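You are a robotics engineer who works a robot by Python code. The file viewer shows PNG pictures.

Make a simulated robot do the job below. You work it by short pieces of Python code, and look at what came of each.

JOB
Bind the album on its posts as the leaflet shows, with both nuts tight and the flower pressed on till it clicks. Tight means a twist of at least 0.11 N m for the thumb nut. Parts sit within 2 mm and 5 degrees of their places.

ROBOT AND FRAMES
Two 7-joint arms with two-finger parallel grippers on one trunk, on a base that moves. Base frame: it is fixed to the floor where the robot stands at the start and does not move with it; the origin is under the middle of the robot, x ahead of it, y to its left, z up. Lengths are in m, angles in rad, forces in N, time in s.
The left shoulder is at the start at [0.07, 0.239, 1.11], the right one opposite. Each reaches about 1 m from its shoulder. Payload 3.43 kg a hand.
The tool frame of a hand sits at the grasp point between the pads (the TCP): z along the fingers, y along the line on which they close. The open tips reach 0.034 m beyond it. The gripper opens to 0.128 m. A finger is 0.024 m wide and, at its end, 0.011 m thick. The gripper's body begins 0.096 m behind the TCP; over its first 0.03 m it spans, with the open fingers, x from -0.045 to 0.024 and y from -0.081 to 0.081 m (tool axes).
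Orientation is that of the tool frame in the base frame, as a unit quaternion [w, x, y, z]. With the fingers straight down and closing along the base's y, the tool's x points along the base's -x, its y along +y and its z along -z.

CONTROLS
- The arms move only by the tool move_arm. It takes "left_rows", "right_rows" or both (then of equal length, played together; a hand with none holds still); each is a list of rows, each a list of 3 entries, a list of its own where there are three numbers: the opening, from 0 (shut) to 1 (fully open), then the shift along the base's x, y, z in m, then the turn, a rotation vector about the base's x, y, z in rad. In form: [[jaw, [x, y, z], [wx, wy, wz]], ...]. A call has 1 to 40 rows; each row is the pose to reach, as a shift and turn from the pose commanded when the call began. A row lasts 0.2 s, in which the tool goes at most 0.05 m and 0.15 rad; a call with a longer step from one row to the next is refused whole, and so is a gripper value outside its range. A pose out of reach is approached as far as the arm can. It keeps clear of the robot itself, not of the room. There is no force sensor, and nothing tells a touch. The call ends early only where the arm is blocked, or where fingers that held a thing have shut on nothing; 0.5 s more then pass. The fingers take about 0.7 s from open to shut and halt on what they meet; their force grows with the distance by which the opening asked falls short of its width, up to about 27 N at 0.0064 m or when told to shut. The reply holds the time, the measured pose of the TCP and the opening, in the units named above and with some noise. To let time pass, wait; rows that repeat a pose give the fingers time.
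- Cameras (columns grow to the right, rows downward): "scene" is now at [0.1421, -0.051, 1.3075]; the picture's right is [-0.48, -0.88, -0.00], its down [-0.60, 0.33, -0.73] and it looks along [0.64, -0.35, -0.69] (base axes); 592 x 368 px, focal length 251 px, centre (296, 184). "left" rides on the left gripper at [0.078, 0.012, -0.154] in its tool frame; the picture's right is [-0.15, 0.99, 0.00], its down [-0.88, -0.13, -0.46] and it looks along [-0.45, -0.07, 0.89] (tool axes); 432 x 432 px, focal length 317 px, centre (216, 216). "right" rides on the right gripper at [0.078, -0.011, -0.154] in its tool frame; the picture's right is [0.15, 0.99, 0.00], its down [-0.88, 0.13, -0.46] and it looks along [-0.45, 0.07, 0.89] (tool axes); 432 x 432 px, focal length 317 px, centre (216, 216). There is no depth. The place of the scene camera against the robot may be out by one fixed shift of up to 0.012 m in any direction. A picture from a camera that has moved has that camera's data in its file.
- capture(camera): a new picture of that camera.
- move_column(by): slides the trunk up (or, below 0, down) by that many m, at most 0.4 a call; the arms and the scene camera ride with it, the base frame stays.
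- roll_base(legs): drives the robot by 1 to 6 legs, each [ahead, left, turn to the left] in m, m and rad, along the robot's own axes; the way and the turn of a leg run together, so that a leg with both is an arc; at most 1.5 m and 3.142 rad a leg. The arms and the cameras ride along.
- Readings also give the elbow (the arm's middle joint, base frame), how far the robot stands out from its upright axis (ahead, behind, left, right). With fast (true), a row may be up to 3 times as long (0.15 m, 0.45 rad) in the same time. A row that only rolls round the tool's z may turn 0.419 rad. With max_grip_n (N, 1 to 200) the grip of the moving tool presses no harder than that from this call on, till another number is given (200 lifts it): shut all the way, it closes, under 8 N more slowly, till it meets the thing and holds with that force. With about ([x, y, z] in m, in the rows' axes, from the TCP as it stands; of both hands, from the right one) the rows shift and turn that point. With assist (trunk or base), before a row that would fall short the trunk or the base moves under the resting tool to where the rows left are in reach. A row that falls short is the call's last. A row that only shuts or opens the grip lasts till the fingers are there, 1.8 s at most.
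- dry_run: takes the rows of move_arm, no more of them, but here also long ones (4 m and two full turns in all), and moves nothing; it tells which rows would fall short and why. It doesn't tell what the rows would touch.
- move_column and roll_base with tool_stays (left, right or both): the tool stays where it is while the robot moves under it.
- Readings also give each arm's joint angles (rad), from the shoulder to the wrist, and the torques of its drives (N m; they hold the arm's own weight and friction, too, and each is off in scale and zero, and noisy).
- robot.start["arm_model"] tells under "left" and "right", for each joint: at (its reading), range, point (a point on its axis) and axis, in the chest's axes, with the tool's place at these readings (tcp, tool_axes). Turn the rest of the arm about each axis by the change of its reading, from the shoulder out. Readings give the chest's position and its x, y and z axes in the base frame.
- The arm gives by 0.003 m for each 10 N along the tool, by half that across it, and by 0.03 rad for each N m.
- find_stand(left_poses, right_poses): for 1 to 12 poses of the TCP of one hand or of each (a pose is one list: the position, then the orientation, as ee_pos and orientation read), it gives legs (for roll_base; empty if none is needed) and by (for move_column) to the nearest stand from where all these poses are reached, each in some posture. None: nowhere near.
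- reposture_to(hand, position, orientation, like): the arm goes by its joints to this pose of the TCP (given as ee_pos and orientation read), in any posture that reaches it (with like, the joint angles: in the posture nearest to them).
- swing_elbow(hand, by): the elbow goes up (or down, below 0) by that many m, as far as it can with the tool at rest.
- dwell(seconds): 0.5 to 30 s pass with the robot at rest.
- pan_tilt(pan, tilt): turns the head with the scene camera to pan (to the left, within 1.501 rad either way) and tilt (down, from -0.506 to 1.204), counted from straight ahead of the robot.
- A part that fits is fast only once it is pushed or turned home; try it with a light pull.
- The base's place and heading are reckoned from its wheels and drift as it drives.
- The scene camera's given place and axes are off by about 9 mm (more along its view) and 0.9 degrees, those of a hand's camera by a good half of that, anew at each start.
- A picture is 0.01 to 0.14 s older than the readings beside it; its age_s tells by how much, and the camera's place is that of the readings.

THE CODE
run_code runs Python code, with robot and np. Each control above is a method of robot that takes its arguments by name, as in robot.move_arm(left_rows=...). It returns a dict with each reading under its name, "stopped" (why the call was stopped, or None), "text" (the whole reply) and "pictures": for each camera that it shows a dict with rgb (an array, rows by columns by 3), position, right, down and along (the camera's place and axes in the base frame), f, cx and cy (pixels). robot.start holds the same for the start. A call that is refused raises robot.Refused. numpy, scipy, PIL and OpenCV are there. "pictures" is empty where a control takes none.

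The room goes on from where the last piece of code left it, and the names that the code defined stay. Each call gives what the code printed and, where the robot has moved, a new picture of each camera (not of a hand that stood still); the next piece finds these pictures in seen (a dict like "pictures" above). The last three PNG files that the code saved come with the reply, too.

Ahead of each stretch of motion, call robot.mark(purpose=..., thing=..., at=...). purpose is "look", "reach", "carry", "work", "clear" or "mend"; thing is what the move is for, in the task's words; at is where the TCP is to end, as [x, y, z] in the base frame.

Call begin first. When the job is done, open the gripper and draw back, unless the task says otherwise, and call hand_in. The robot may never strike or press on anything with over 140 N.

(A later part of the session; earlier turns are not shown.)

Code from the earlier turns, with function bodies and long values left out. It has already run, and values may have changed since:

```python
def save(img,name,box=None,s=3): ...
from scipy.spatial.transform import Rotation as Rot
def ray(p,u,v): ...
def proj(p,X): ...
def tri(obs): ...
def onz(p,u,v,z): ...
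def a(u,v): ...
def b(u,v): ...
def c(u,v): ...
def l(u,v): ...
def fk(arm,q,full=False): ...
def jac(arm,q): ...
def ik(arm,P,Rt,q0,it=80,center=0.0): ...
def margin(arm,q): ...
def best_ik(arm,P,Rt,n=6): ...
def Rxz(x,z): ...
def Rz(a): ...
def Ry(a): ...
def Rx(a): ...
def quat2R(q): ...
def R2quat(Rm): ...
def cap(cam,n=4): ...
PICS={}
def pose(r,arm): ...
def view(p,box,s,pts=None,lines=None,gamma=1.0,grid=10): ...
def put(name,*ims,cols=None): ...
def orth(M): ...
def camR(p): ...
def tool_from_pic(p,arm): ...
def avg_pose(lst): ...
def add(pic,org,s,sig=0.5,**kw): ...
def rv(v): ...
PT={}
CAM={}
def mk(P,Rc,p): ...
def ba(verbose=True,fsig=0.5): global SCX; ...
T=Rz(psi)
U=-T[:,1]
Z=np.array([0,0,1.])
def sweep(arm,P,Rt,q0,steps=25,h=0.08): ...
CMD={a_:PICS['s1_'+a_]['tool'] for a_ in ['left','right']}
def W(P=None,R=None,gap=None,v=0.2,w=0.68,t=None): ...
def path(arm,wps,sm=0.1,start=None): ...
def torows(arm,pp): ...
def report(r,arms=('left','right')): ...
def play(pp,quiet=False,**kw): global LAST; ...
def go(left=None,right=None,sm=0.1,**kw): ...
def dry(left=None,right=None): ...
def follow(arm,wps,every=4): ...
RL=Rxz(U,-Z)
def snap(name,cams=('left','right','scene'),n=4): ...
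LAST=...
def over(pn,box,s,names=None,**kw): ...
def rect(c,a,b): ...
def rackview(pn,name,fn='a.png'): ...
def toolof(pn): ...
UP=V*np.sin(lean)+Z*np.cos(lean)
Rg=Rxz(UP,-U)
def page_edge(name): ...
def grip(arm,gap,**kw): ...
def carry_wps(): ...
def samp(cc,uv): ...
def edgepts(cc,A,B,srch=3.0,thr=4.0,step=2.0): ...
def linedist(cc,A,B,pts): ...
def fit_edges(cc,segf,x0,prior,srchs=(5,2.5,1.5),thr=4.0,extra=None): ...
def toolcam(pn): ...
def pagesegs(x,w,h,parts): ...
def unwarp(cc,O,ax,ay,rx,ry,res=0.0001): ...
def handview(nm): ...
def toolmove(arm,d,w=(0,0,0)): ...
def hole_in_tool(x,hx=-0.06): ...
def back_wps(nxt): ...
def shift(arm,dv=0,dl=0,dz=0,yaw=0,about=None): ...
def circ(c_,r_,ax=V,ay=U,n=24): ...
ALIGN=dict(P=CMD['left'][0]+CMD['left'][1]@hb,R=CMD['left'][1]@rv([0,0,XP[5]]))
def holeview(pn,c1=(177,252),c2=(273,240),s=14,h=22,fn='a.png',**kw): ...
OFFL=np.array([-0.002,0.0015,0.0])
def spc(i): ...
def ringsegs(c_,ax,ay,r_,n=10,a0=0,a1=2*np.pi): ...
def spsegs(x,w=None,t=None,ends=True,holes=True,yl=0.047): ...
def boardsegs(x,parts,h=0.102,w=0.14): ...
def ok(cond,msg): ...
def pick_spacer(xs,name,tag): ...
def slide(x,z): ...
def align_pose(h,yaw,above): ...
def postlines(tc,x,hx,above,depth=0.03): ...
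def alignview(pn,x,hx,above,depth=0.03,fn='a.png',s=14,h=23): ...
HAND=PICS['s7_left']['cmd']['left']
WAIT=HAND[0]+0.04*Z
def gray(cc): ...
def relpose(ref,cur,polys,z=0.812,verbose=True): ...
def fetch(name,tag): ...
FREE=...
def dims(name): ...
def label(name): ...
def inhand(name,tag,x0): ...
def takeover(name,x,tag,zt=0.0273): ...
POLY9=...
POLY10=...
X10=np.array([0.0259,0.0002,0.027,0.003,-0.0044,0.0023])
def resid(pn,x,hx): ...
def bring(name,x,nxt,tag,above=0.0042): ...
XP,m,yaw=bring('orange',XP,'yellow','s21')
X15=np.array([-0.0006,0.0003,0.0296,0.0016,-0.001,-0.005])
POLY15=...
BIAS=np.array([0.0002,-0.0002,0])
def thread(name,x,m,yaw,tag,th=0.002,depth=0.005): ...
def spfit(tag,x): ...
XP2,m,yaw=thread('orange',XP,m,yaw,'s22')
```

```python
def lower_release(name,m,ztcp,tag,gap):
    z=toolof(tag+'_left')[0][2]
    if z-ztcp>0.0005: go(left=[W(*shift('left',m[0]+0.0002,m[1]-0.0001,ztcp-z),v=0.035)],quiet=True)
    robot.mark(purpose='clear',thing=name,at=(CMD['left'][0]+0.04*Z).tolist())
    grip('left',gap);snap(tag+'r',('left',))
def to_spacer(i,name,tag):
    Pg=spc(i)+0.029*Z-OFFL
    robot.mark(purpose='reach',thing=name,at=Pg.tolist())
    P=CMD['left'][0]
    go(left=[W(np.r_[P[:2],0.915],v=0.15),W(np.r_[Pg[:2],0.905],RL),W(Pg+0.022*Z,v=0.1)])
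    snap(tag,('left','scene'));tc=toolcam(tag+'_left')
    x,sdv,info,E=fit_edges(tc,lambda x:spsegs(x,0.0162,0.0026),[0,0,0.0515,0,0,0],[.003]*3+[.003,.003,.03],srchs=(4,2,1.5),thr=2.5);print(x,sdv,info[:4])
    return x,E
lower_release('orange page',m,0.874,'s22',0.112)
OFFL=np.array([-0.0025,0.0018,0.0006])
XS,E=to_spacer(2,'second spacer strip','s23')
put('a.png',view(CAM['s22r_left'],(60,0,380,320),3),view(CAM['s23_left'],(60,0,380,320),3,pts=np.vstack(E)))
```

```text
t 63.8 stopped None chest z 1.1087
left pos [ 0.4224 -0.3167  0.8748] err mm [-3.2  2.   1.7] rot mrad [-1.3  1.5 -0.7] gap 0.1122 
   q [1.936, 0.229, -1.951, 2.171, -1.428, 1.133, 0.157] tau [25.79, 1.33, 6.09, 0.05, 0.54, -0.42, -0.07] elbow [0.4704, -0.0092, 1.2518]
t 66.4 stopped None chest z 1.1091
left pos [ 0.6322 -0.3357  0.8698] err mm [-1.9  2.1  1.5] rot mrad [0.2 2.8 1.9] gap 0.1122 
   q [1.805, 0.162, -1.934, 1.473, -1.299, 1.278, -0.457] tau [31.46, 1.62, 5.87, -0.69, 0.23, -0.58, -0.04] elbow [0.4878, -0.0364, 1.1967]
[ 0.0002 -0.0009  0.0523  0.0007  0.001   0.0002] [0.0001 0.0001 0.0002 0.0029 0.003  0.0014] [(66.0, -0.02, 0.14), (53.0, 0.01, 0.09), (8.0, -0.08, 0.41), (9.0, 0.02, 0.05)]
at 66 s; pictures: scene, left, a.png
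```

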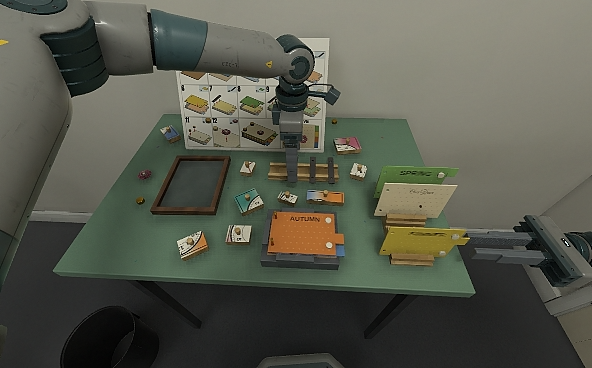

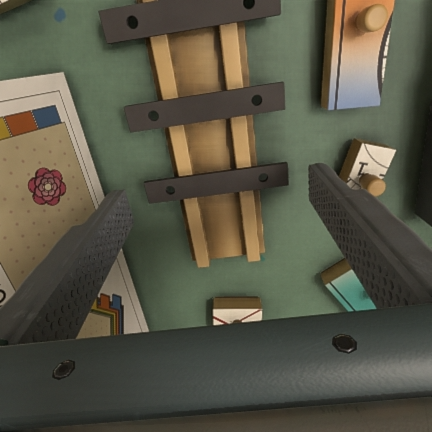

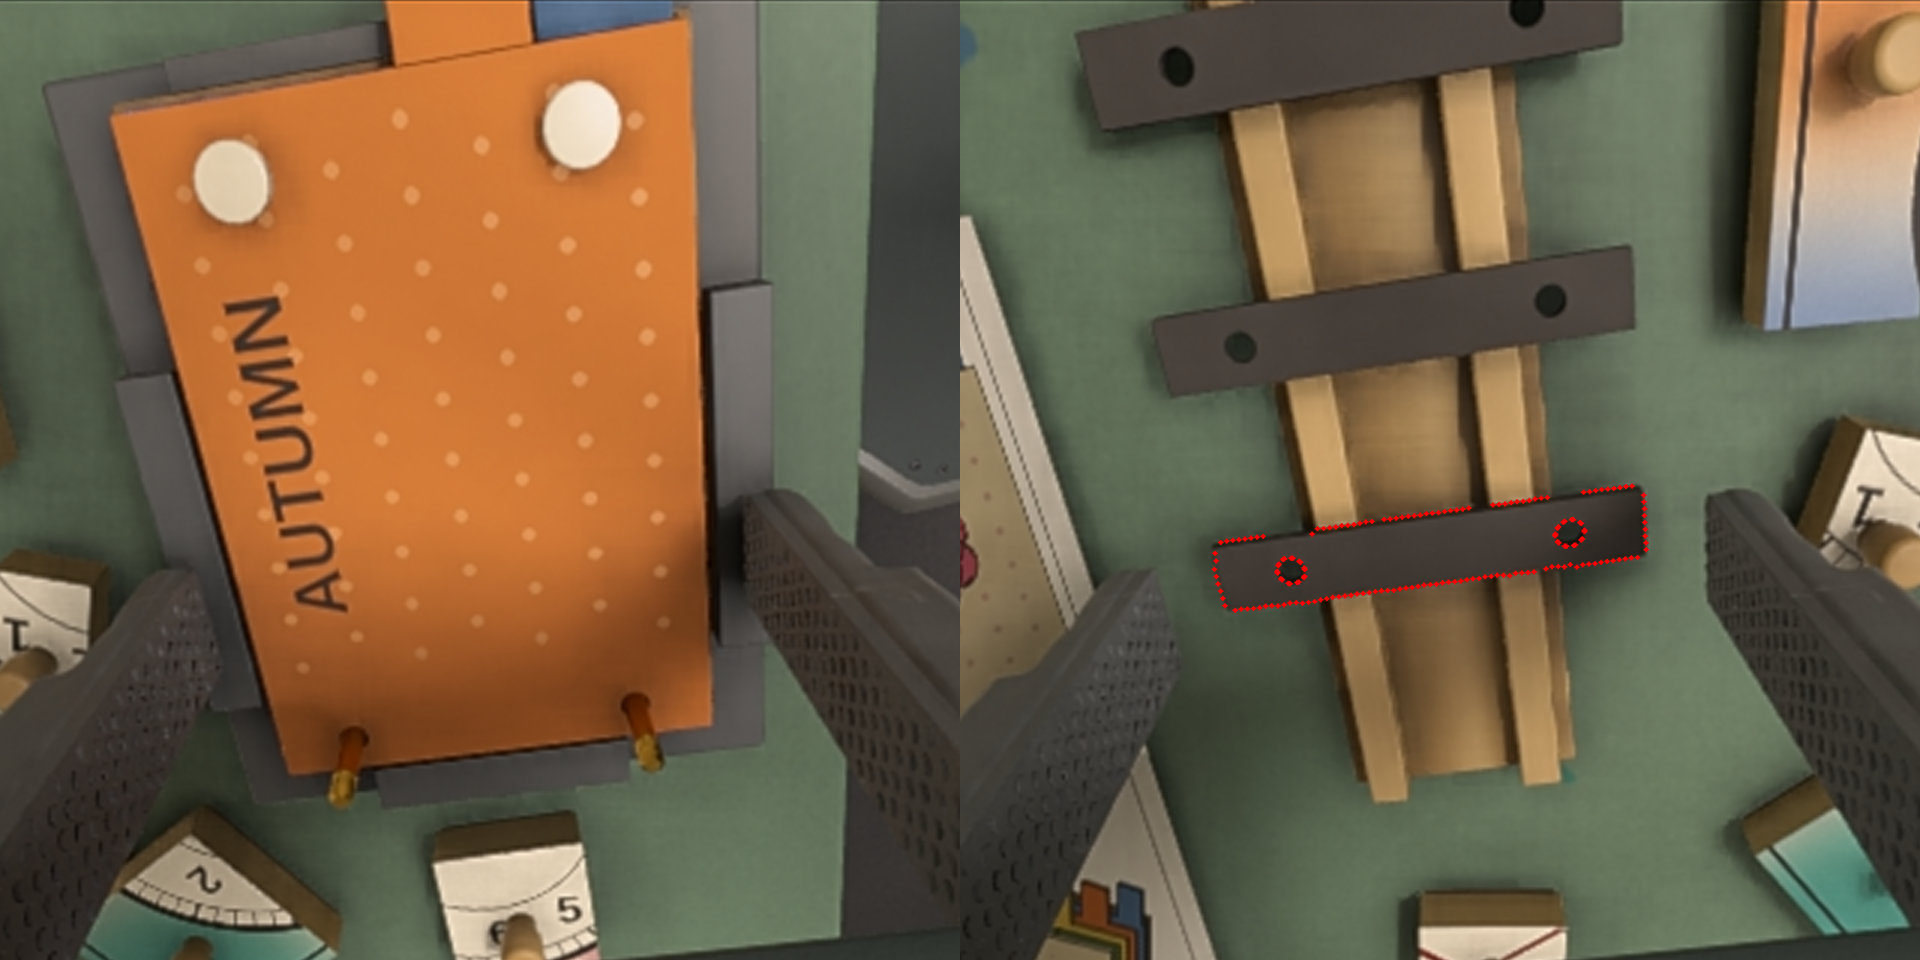

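```python
def seated(name,tag,zexp):
    relpose('s10_left',tag+'_left',POLY10,verbose=False);P,Rt=toolof(tag+'_left')
    c_=(PT['pNt']+PT['pFt'])/2+0.06*U;c_[2]=zexp
    x,sdv,info,E=fit_edges(toolcam(tag+'_left'),lambda x:pagesegs(x,*dims(name),[((-1,-.5),(-1,.5)),((-.97,-1),(.97,-1)),((-.97,1),(.97,1))]+FREE[name]),np.r_[Rt.T@(c_-P),0,0,0],[.003]*3+[.02]*3,srchs=(2.5,1.5,1.2))
    print('seat: centre off',np.round(T.T@(P+Rt@x[:3]-c_)*1e3,2),'rot',Rot.from_matrix(RL.T@Rt@rv(x[3:6])).as_rotvec(),info)
seated('orange','s22r',0.8402)
def bring_spacer(XS,name,tag):
    x,E=pick_spacer(XS,name,tag+'a');x=slide(x,(x[2]+0.0288)/2)
    Pa,Ra=align_pose(x[:3],x[5],0.0052)
    robot.mark(purpose='carry',thing=name,at=(Pa-0.02*Z).tolist())
    P=CMD['left'][0]
    go(left=[W(P+0.015*Z,v=0.08),W(np.r_[P[:2],0.905],v=0.15),W(Pa+0.018*Z,Ra),W(Pa,v=0.05)])
    snap(tag,('left',));x=spfit(tag,x);relpose('s15_left',tag+'_left',POLY15);m,yaw=resid(tag+'_left',x,0)
    alignview(tag+'_left',x,0,-m[2],0.02,s=16,h=19)
    return x,m,yaw
ALIGN['P']=ALIGN['P']+T@np.r_[0,0.0003,0]
XS,m,yaw=bring_spacer(XS,'second spacer strip','s24')
```

```text
seat: centre off [0.02 0.6  0.19] rot [-0.0001  0.007   0.0015] [(35.0, -0.05, 0.07), (110.0, -0.04, 0.11), (114.0, 0.04, 0.27), (27.0, 0.16, 0.23), (21.0, -0.1, 0.15)]
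gap 0.0977
[-0.0006  0.0002  0.0283  0.0012  0.0025 -0.0035] [0.0001 0.0001 0.0003 0.0049 0.0083 0.0025] [(70.0, 0.03, 0.16), (39.0, -0.04, 0.12)]
t 71.6 stopped None chest z 1.1091
left pos [ 0.4268 -0.2844  0.8986] err mm [-2.3  1.5  1.1] rot mrad [1.5 1.3 7. ] gap 0.0977 
   q [1.984, 0.318, -1.946, 2.211, -1.377, 1.157, 0.093] tau [24.57, 0.51, 4.94, 0.08, 0.22, -0.61, 0.05] elbow [0.4518, 0.027, 1.2638]
in hand [-0.0007  0.0001  0.0286  0.0013 -0.0014 -0.0031] [(70.0, 0.04, 0.26), (66.0, -0.01, 0.1)] 0.0977
relpose s24_left 84 med err 0.11 vs reading [ 0.0001  0.0008 -0.0004 -0.0018  0.0021 -0.0027]
post-hole mm [-0.17 -0.43 -5.44] yaw -0.0027
at 72 s; pictures: scene, left, a.png
```

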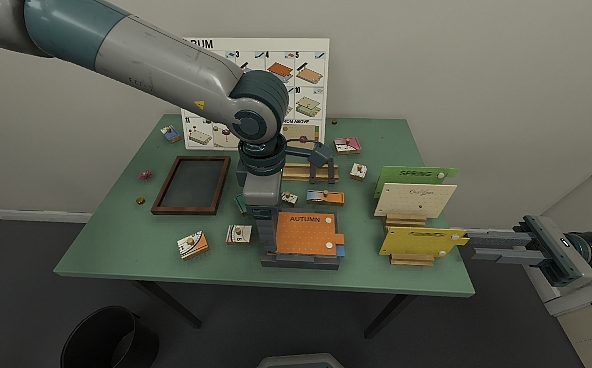

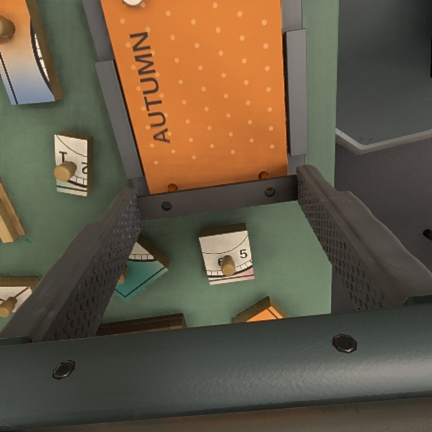

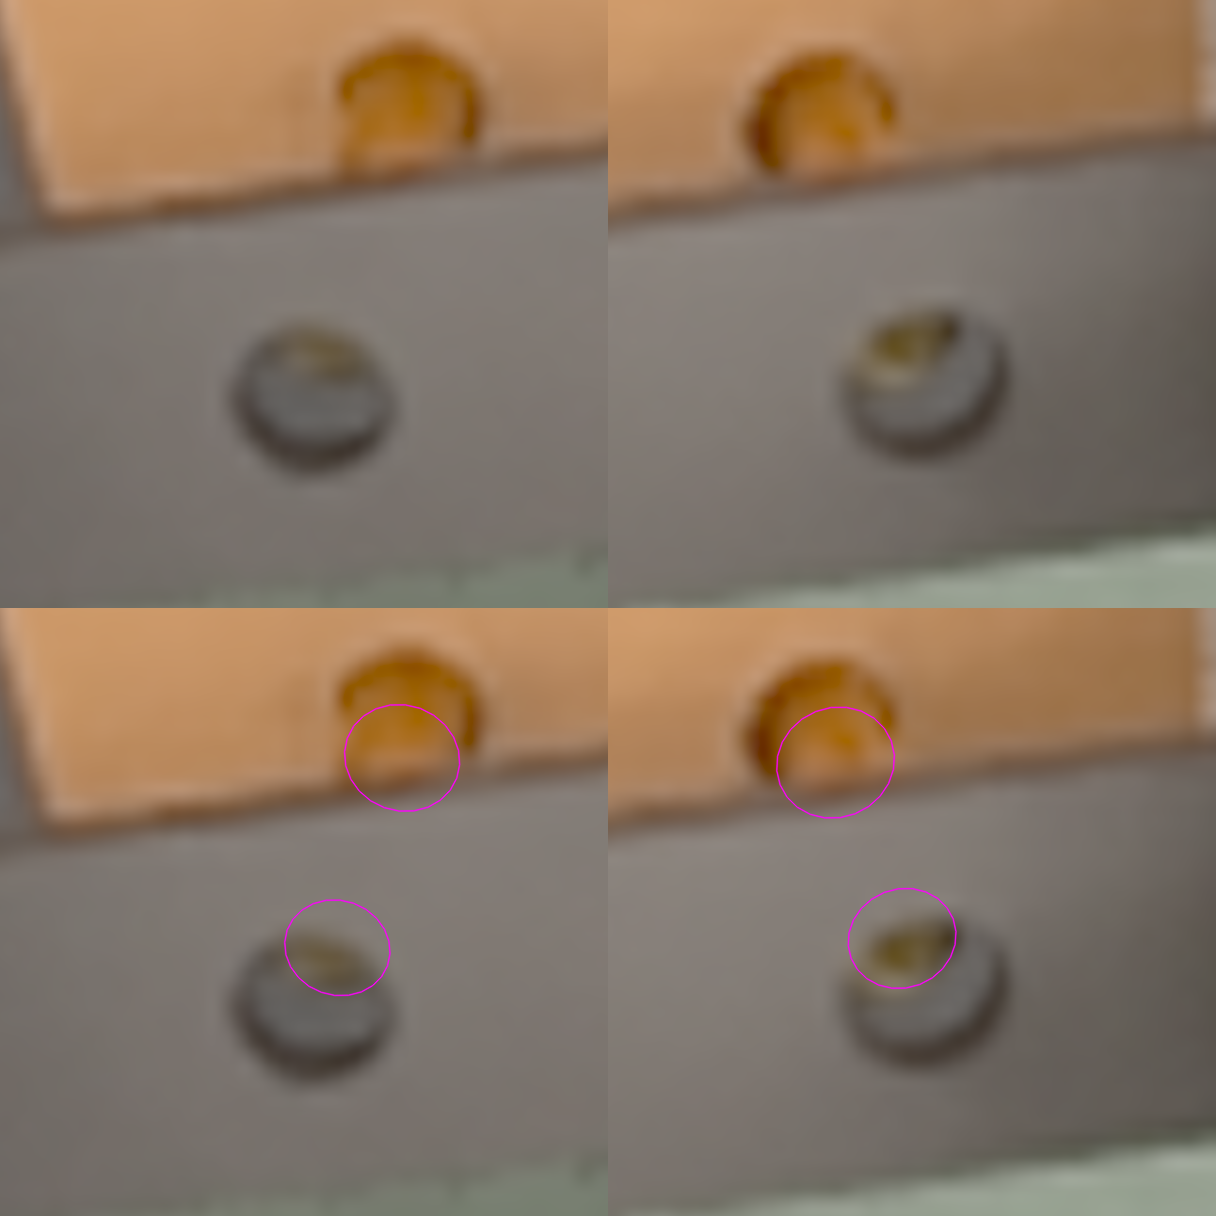

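```python
def set_spacer(x,m,yaw,ztcp,name,tag):
    z=toolof(tag+'_left')[0][2];dv,dl=m[0]+0.0002,m[1]*0.8
    go(left=[W(*shift('left',dv,dl,-0.001,yaw*.5),v=0.01,t=0.2),W(*shift('left',dv,dl,-0.007,yaw*.5),v=0.02),W(*shift('left',dv,dl,ztcp-z,yaw*.5),v=0.04)],quiet=True)
    snap(tag+'d',('left',));x2=spfit(tag+'d',x);ok(abs(x2[0]-x[0])<0.0006 and LAST['left_finger_gap']>0.094,'spacer shifted')
    robot.mark(purpose='clear',thing=name,at=WAIT.tolist())
    grip('left',0.116,quiet=True);snap(tag+'r',('left',))
    put('c.png',view(CAM[tag+'d_left'],(100,130,335,250),5,gamma=.7),view(CAM[tag+'r_left'],(100,130,335,250),5,gamma=.7),cols=1)
def to_page(name,tag):
    e=page_edge(name)
    robot.mark(purpose='reach',thing=label(name),at=(e+0.006*U).tolist())
    P=CMD['left'][0]
    go(left=[W(P+0.05*Z,v=0.15),W(WAIT,HAND[1])],right=[W(t=0.8),W(e+0.006*U,Rg,v=0.1)])
    snap(tag);rackview(tag+'_right',name,'b.png')
HAND=PICS['s20_left']['cmd']['left'];WAIT=HAND[0]+0.04*Z
set_spacer(XS,m,yaw,0.8742,'second spacer strip','s24')
to_page('yellow','s25')
```

```text
in hand [-0.0015  0.0001  0.0285  0.0013 -0.0071 -0.0001] [(56.0, 0.11, 0.43), (71.0, -0.02, 0.09)] 0.0978
Traceback (most recent call last):
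  File "code45", line 16, in <module>
    set_spacer(XS,m,yaw,0.8742,'second spacer strip','s24')
    ~~~~~~~~~~^^^^^^^^^^^^^^^^^^^^^^^^^^^^^^^^^^^^^^^^^^^^^
  File "code45", line 5, in set_spacer
    snap(tag+'d',('left',));x2=spfit(tag+'d',x);ok(abs(x2[0]-x[0])<0.0006 and LAST['left_finger_gap']>0.094,'spacer shifted')
                                                ~~^^^^^^^^^^^^^^^^^^^^^^^^^^^^^^^^^^^^^^^^^^^^^^^^^^^^^^^^^^^^^^^^^^^^^^^^^^^
  File "code33", line 3, in ok
    if not cond: raise RuntimeError(msg)
                 ^^^^^^^^^^^^^^^^^^^^^^^
RuntimeError: spacer shifted
at 74 s; pictures: scene, left
```

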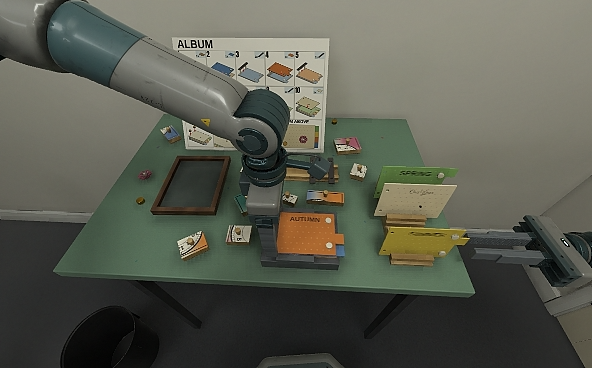

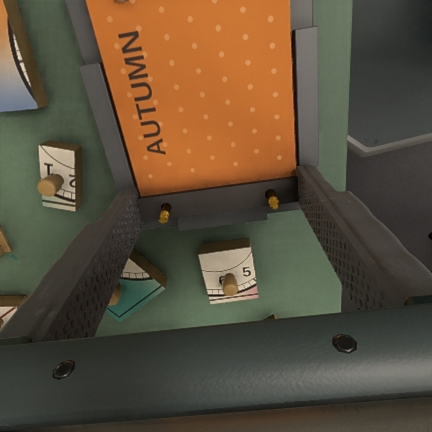

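```python
put('c.png',view(CAM['s24_left'],(100,140,335,250),6,gamma=.6),view(CAM['s24d_left'],(100,140,335,250),6,gamma=.6),cols=1)
report(LAST,['left'])
P,Rt=relpose('s17_left','s24d_left',[[(3,5),(28,5),(48,110),(3,112)],[(34,140),(82,143),(78,213),(36,211)],[(140,255),(167,282),(120,320),(105,300)],[(195,246),(252,237),(260,303),(205,307)]]);print(P);resid('s24d_left',XS,0)
```

```text
t 73.6 stopped None chest z 1.1091
left pos [ 0.4264 -0.2847  0.8749] err mm [-2.7  1.6  1.9] rot mrad [1.5 1.3 2.8] gap 0.0978 
   q [1.943, 0.307, -1.974, 2.215, -1.442, 1.138, 0.117] tau [25.13, 0.2, 5.12, 0.15, 0.4, -0.53, 0.01] elbow [0.4627, 0.0236, 1.2491]
relpose s24d_left 87 med err 0.12 vs reading [ 0.0001  0.     -0.0009  0.0012  0.0022 -0.0008]
[ 0.427  -0.2845  0.8741]
post-hole mm [-0.44  0.63 19.15] yaw 0.0008
at 74 s; pictures: c.png
```

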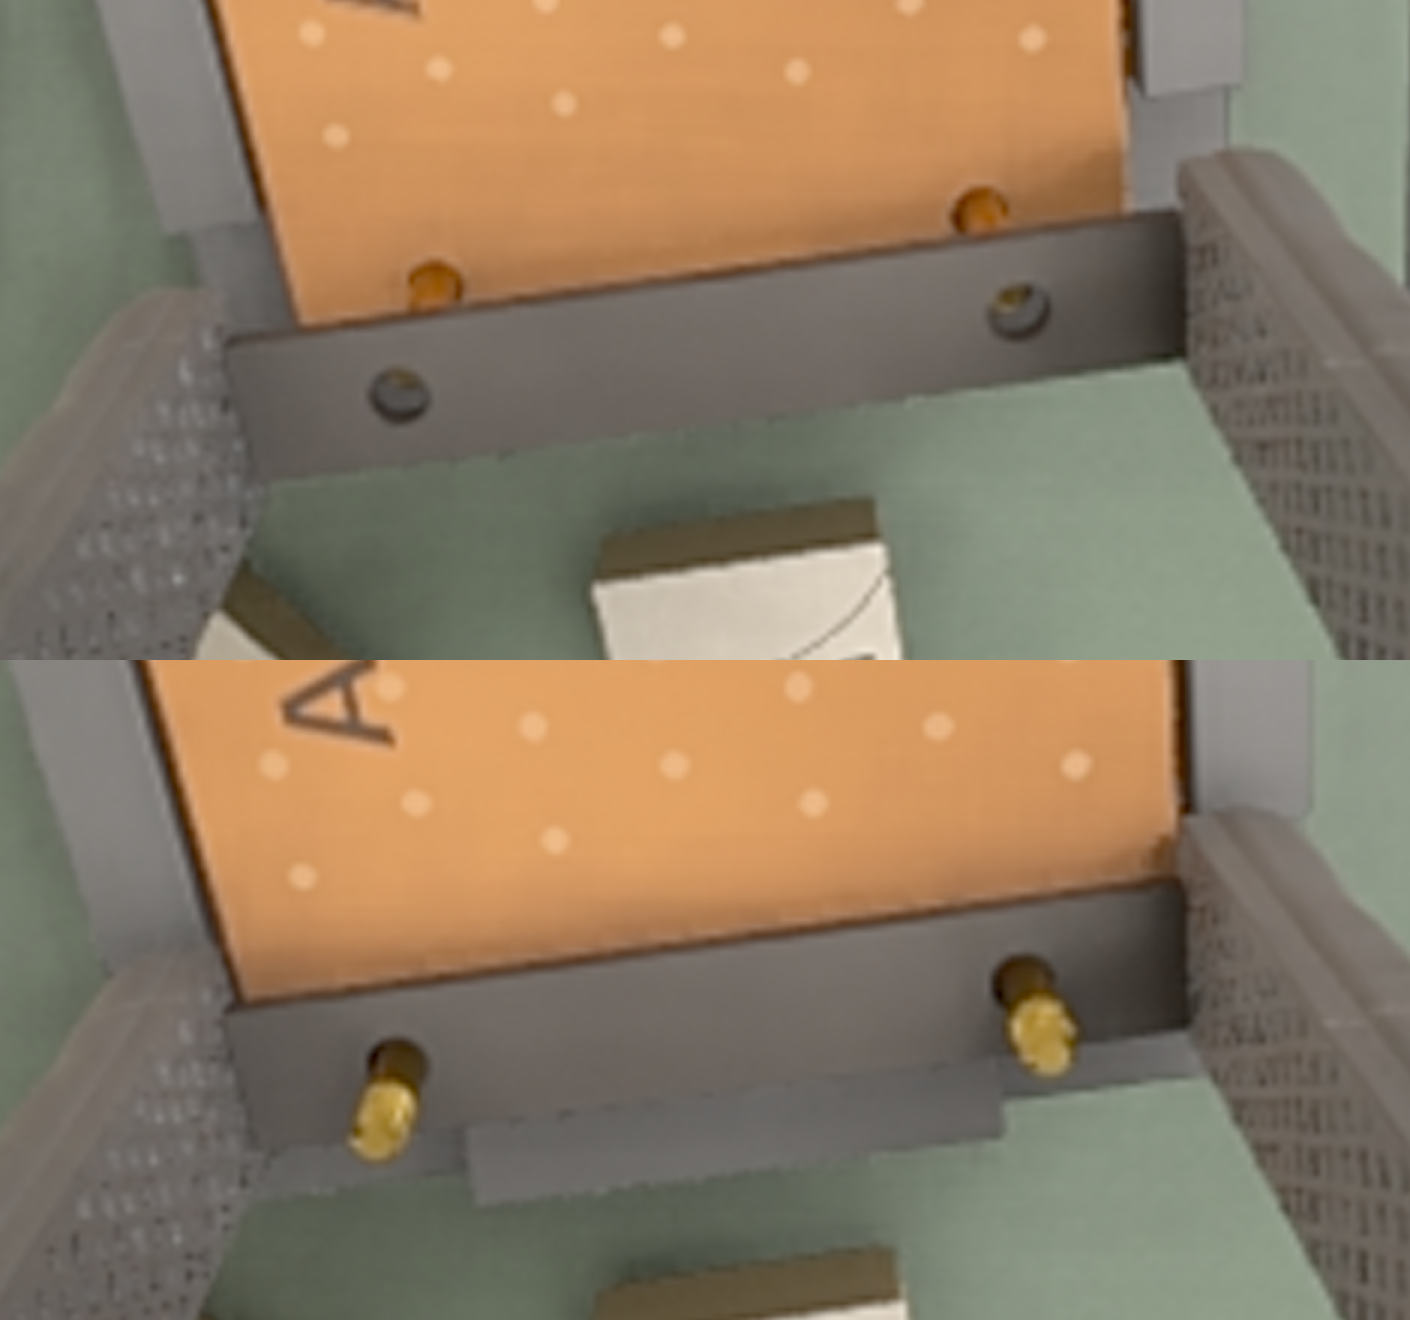

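```python
robot.mark(purpose='clear',thing='second spacer strip',at=WAIT.tolist())
grip('left',0.116);snap('s24r',('left',))
put('c.png',view(CAM['s24d_left'],(100,130,335,250),5,gamma=.7),view(CAM['s24r_left'],(100,130,335,250),5,gamma=.7),cols=1)
to_page('yellow','s25')
```

```text
t 74.2 stopped None chest z 1.1091
left pos [ 0.4263 -0.2844  0.8753] err mm [-2.8  1.9  2.3] rot mrad [1.7 4.2 2.8] gap 0.1159 
   q [1.943, 0.307, -1.974, 2.213, -1.44, 1.138, 0.115] tau [25.97, 1.1, 4.5, 0.07, 0.44, -0.6, -0.03] elbow [0.4627, 0.0236, 1.2491]
t 76.7 stopped None chest z 1.11
left pos [ 0.474  -0.3424  1.1228] err mm [-1.7  0.7  0.8] rot mrad [ 1.7  4.2 -3.2] gap 0.1159 
   q [2.217, 0.239, -1.681, 1.768, -0.944, 1.51, -0.216] tau [25.27, 1.96, 4.84, -2.68, 0.38, -0.51, -0.05] elbow [0.4097, -0.0094, 1.3608]
right pos [ 0.3631 -0.6388  0.8559] err mm [-0.3  2.3 -1. ] rot mrad [3.3 5.4 1. ] gap 0.0225 
   q [0.084, 1.536, -0.827, 1.976, 0.063, 1.058, -2.272] tau [7.46, 21.36, 8.88, 2.33, 0.58, 0.75, 0.13] elbow [0.0998, -0.9846, 1.0752]
at 77 s; pictures: scene, right, left, c.png, b.png
```

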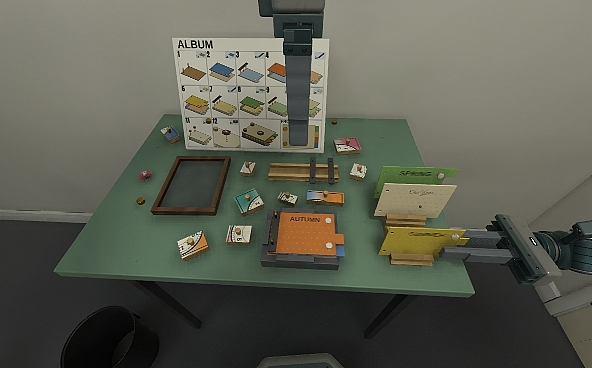

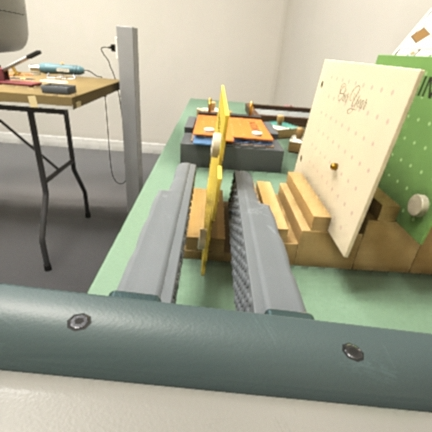

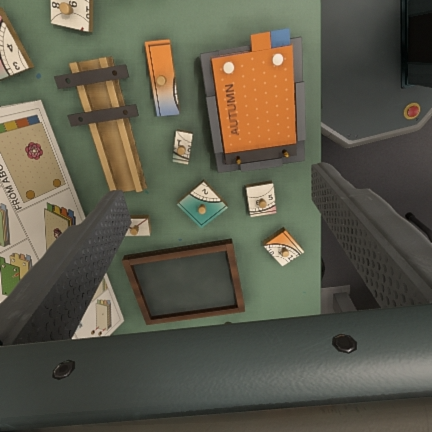

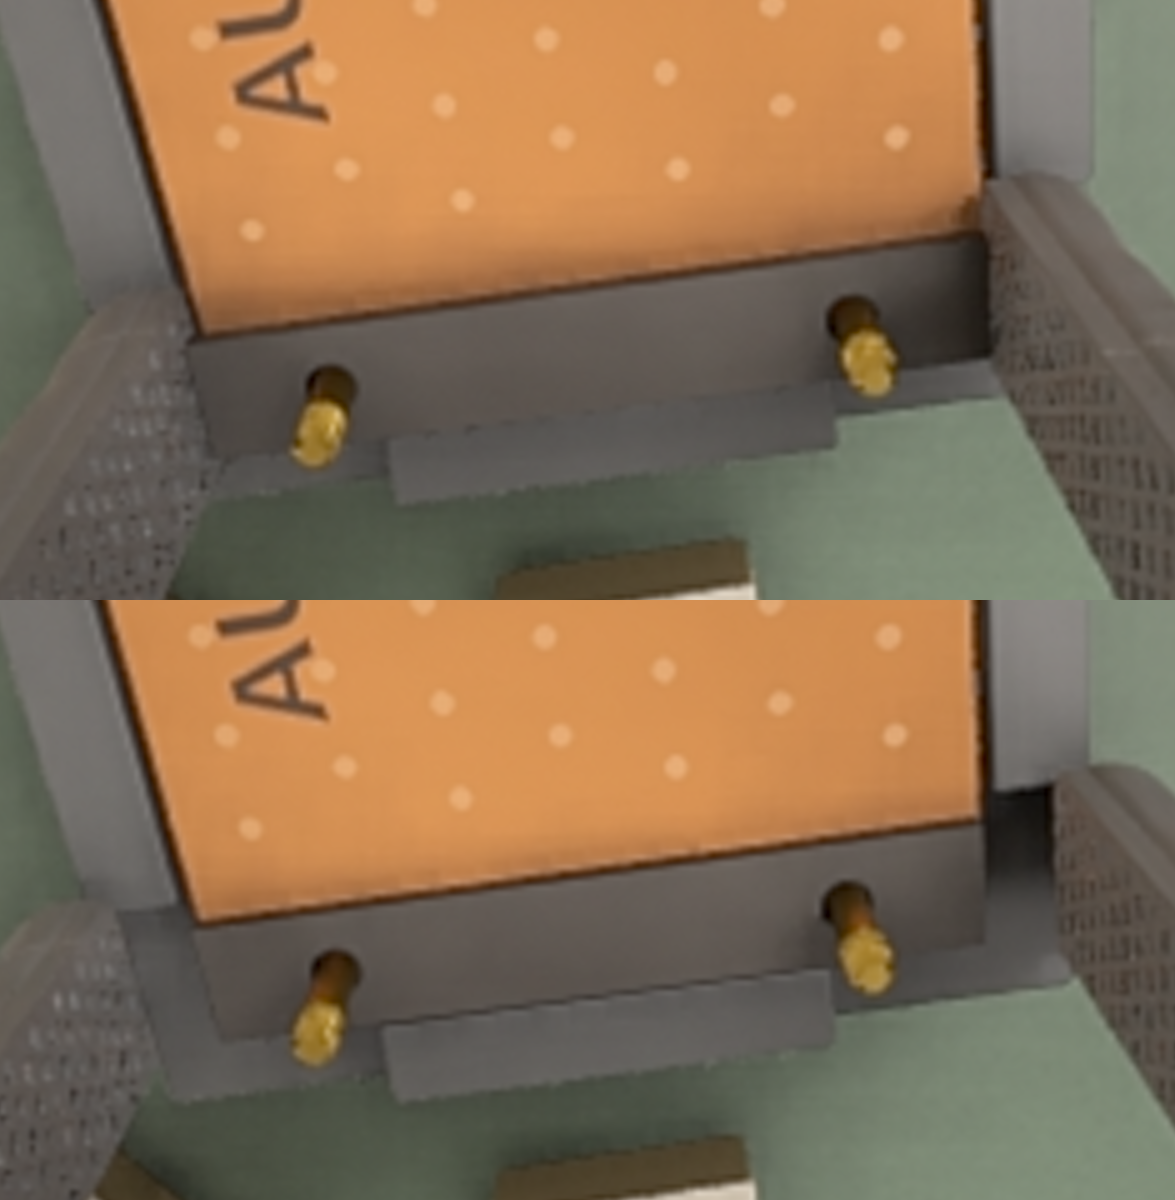

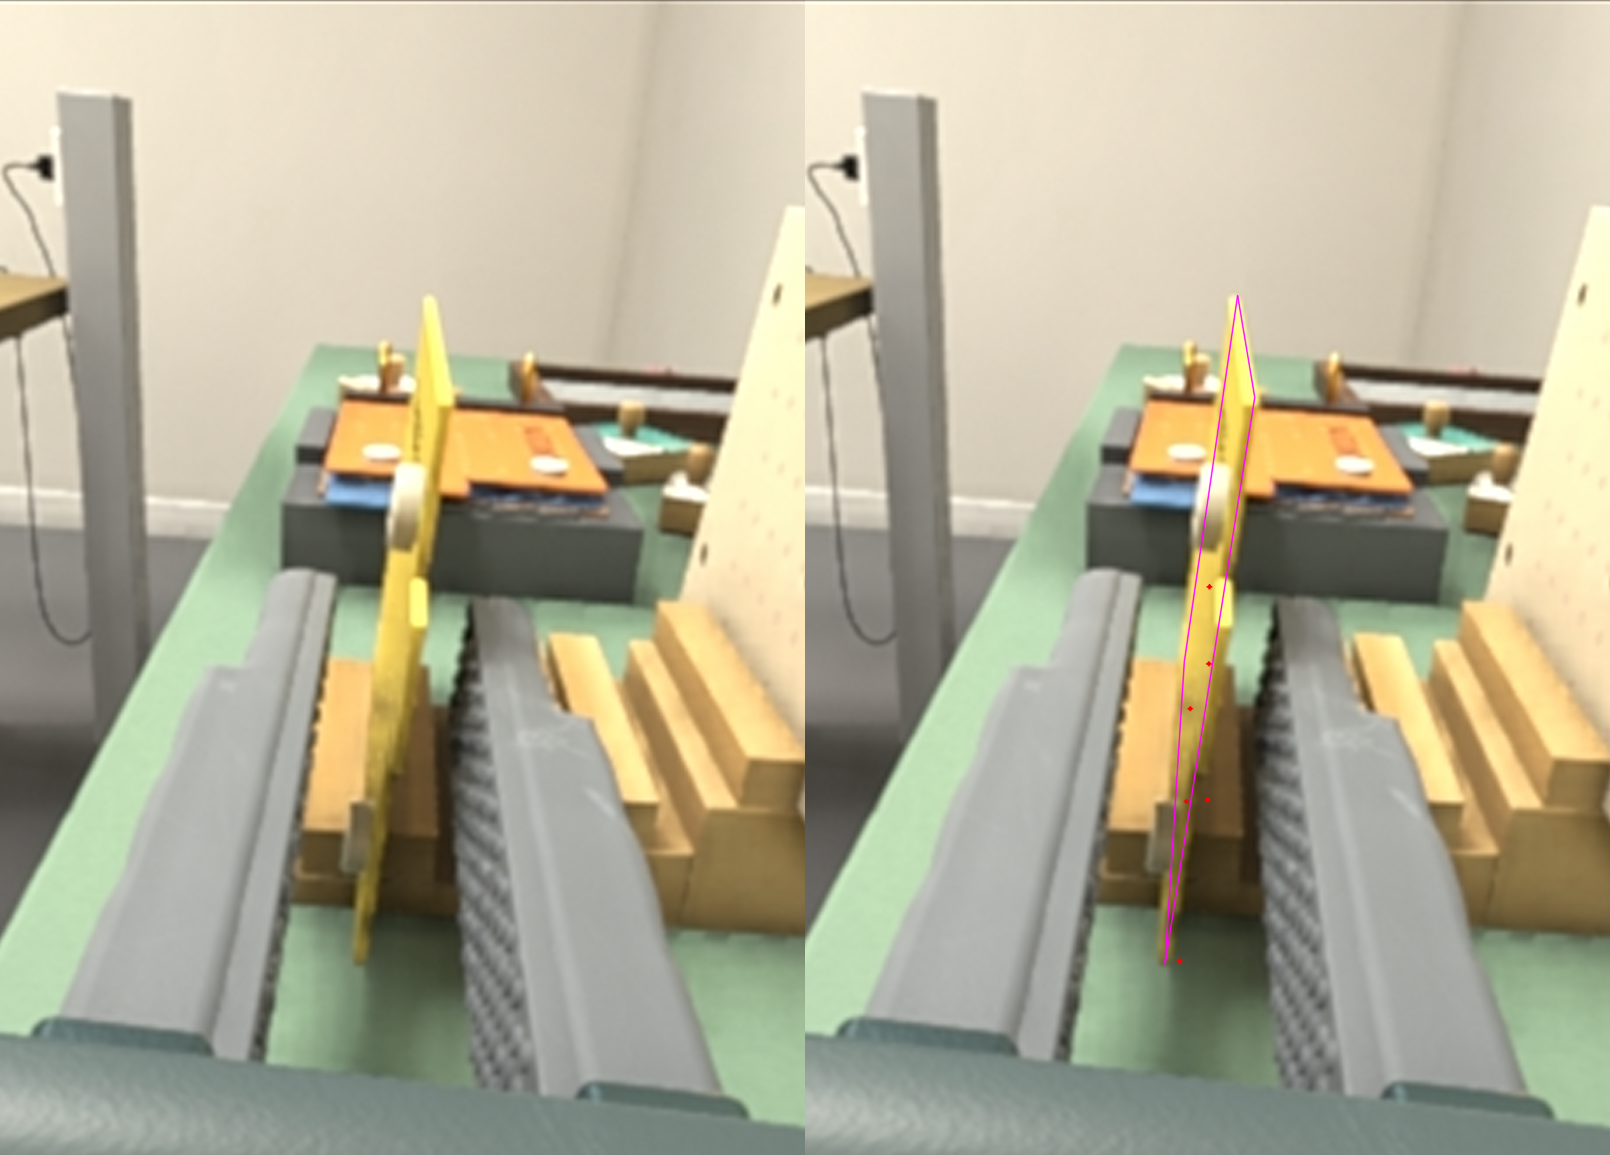

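```python
x=fetch('yellow','s26')
ok(abs(x[0]-0.0259)<0.005 and abs(x[1])<0.005 and abs(x[2]-0.068)<0.004,'page pose')
XP=takeover('yellow',x,'s27')
r=dry(right=back_wps('green')+[W(page_edge('green')+0.006*U),W(page_edge('green')+0.006*U+0.15*UP)]);ok('every row' in r['text'],'reach')
XP,m,yaw=bring('yellow',XP,'green','s28')
rackview('s28_right','green','b.png')
```

```text
gap 0.0014
21 rows: every row is in reach
t 81.8 stopped None chest z 1.1086
right pos [ 0.4596 -0.44    1.0538] err mm [-0.7  1.5 -1.2] rot mrad [5.8 2.5 1.9] gap 0.0015 
   q [-0.864, 2.145, 0.463, 2.306, 0.969, 0.681, -1.112] tau [16.23, 9.09, 8.87, -1.04, 0.26, 0.95, -0.02] elbow [0.2813, -0.909, 1.2456]
[ 0.0273  0.0038  0.0671 -0.0004  0.0003 -0.005 ] [0.     0.     0.0001 0.0026 0.0013 0.0004] [(56.0, -0.0, 0.11), (94.0, -0.02, 0.09), (97.0, 0.01, 0.15), (16.0, -0.07, 0.13), (26.0, 0.06, 0.09)]
in hand [ 0.027  -0.0006  0.0279  0.0033 -0.0019  0.0049] [(51.0, 0.02, 0.12), (71.0, 0.02, 0.09), (74.0, -0.01, 0.13), (20.0, -0.04, 0.09), (30.0, 0.01, 0.16)]
gap 0.0971
in hand [ 0.0268  0.0002  0.0273 -0.0009 -0.0012  0.0024] [(51.0, 0.02, 0.12), (71.0, 0.01, 0.08), (74.0, -0.01, 0.15), (20.0, -0.0, 0.14), (29.0, -0.03, 0.17)]
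26 rows: every row is in reach
t 89.2 stopped None chest z 1.1097
left pos [ 0.4227 -0.3171  0.8971] err mm [-2.8  1.1  2. ] rot mrad [ 2.8 -0.2  3.9] gap 0.0971 
   q [1.991, 0.229, -1.944, 2.171, -1.367, 1.131, 0.14] tau [25.23, 1.55, 4.62, -1.3, 0.33, -0.7, 0.03] elbow [0.4618, -0.0088, 1.2707]
right pos [ 0.4824 -0.7108  0.887 ] err mm [ 0.1  0.  -1.7] rot mrad [5.2 3.3 0.9] gap 0.0223 
   q [-1.155, 1.934, 0.283, 1.592, 0.445, 1.382, -2.41] tau [15.27, 9.69, 8.24, -1.99, 0.58, 0.77, 0.09] elbow [0.2325, -0.9546, 1.1488]
in hand [ 0.0268  0.0002  0.0273 -0.0045 -0.0009  0.0018] [(51.0, -0.0, 0.12), (71.0, 0.01, 0.06), (74.0, -0.01, 0.11), (20.0, 0.02, 0.1), (28.0, 0.0, 0.09)]
relpose s28_left 64 med err 0.1 vs reading [-0.0001  0.0006 -0.0005  0.0005 -0.0008 -0.0007]
post-hole mm [ 0.11  0.19 -4.48] yaw -0.0026
at 89 s; pictures: scene, right, left, a.png, b.png
```

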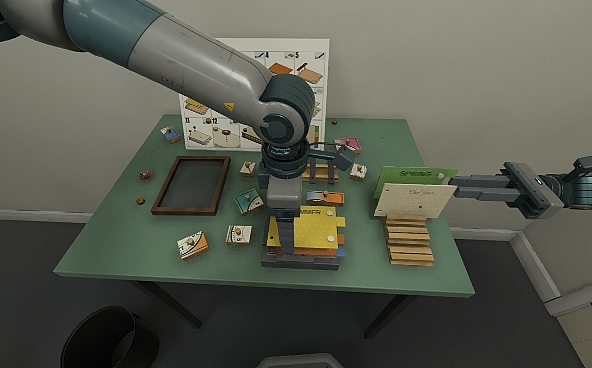

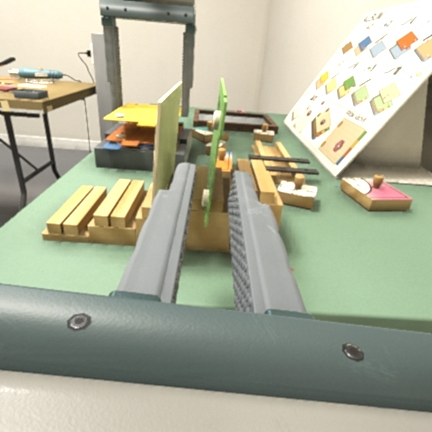

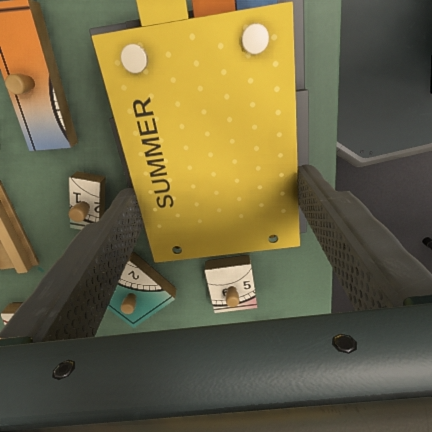

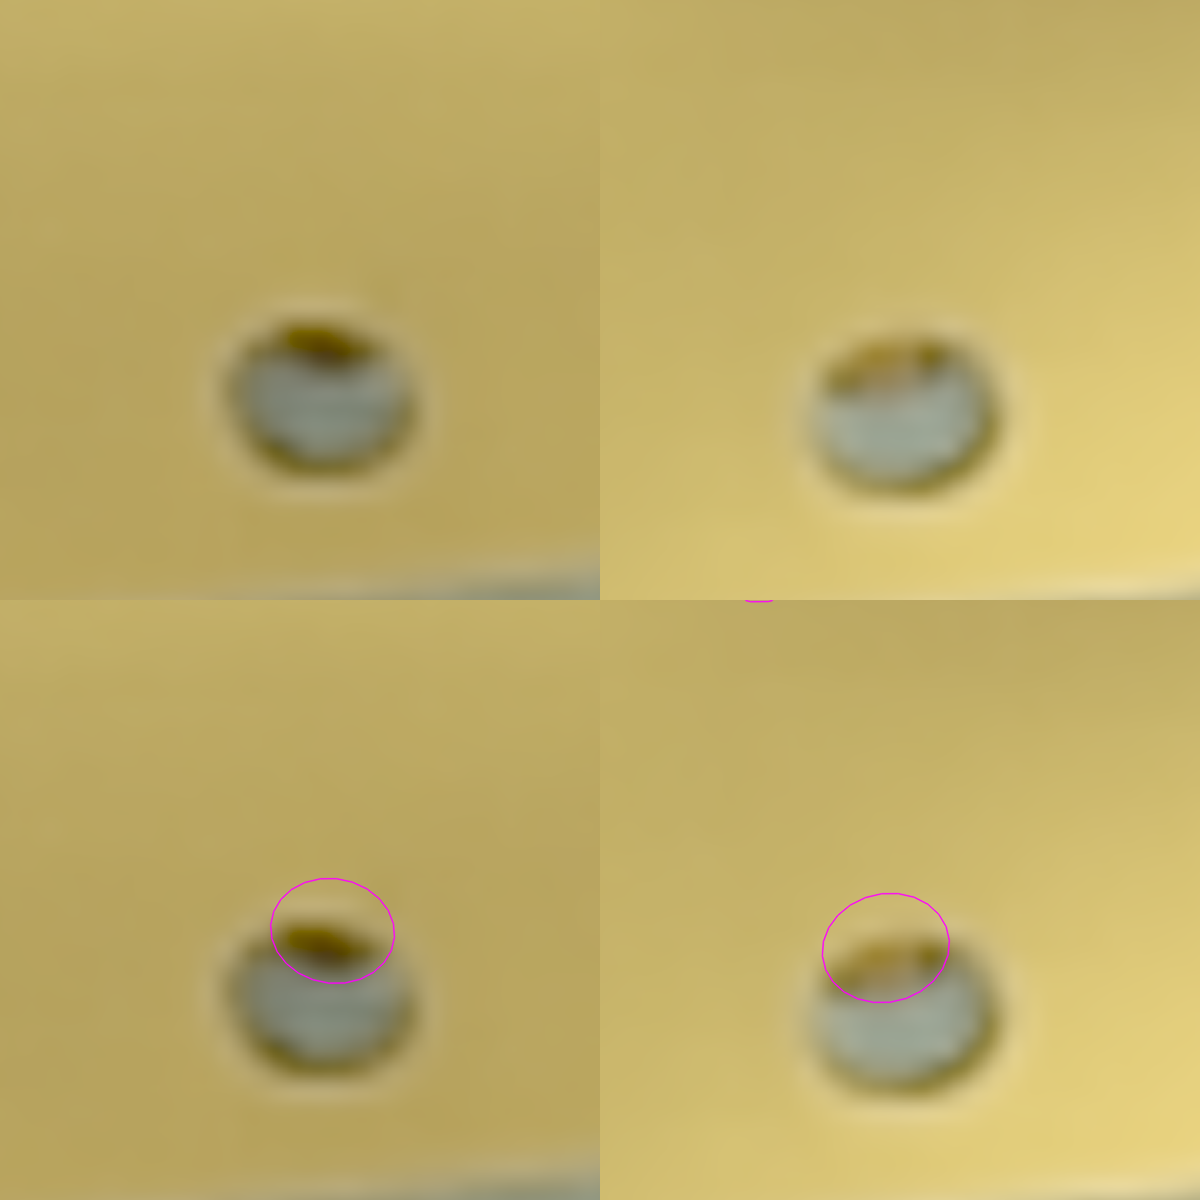

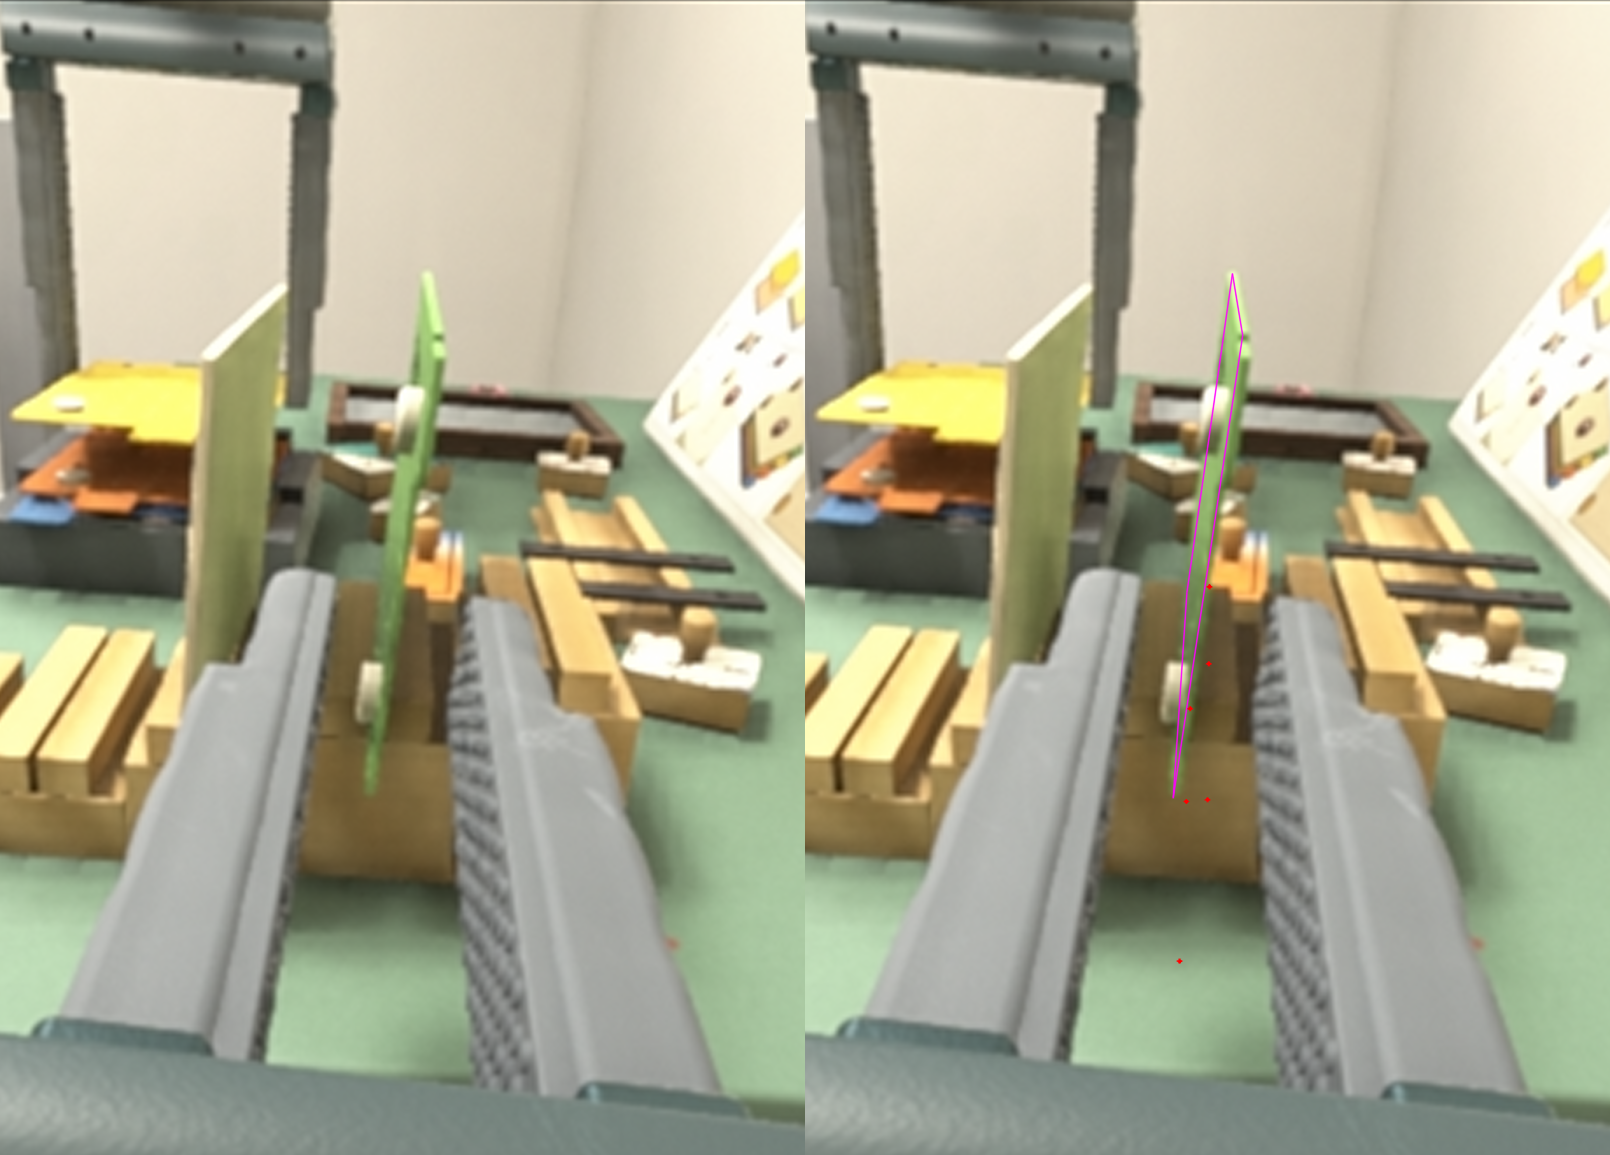

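```python
def set_page(name,x,dv,dl,ztcp,tag,gap=0.112):
    z=toolof(tag+'_left')[0][2]
    go(left=[W(*shift('left',dv,dl,-0.001),v=0.01,t=0.15),W(*shift('left',dv,dl,-0.008),v=0.02),W(*shift('left',dv,dl,ztcp-z),v=0.035)],quiet=True)
    snap(tag+'d',('left',));x2=inhand(name,tag+'d',x)
    relpose('s10_left',tag+'d_left',POLY10);resid(tag+'d_left',x2,-0.06)
    ok(abs(x2[4]-x[4])<0.015 and abs(x2[2]-x[2])<0.001,'page shifted')
    robot.mark(purpose='clear',thing=label(name),at=(CMD['left'][0]+0.04*Z).tolist())
    grip('left',gap,quiet=True);snap(tag+'r',('left',))
set_page('yellow',XP,0.0001,0.0001,0.877,'s28')
seated('yellow','s28r',0.8452)
XS,E=to_spacer(3,'third spacer strip','s29')
put('a.png',view(CAM['s28r_left'],(60,0,380,320),3),view(CAM['s29_left'],(60,0,380,320),3,pts=np.vstack(E)))
```

```text
in hand [ 0.0269  0.0002  0.0272 -0.0035 -0.0009  0.0021] [(48.0, 0.01, 0.15), (71.0, 0.0, 0.07), (74.0, -0.01, 0.12), (20.0, -0.08, 0.17), (28.0, 0.05, 0.15)]
relpose s28d_left 62 med err 0.17 vs reading [-0.0006  0.0004 -0.     -0.0009  0.0012 -0.0021]
post-hole mm [-0.3   0.08 14.57] yaw -0.0019
seat: centre off [0.62 0.11 0.8 ] rot [ 0.0009  0.0016 -0.0068] [(36.0, -0.01, 0.13), (112.0, 0.0, 0.05), (116.0, 0.02, 0.14), (20.0, 0.01, 0.11), (32.0, 0.01, 0.09)]
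t 93.9 stopped None chest z 1.1091
left pos [ 0.6255 -0.3861  0.8693] err mm [-3.2  1.6  1. ] rot mrad [ 5.8  2.5 -3.7] gap 0.112 
   q [1.806, 0.045, -1.941, 1.389, -1.264, 1.276, -0.436] tau [31.03, 3.09, 5.8, -0.76, 0.38, -0.6, -0.04] elbow [0.4867, -0.0854, 1.1968]
[-0.0007 -0.0007  0.0521  0.0005  0.0012 -0.0044] [0.0001 0.0001 0.0002 0.0029 0.003  0.0014] [(67.0, -0.03, 0.19), (52.0, 0.01, 0.09), (8.0, -0.09, 0.17), (9.0, 0.12, 0.19)]
at 94 s; pictures: scene, left, a.png
```

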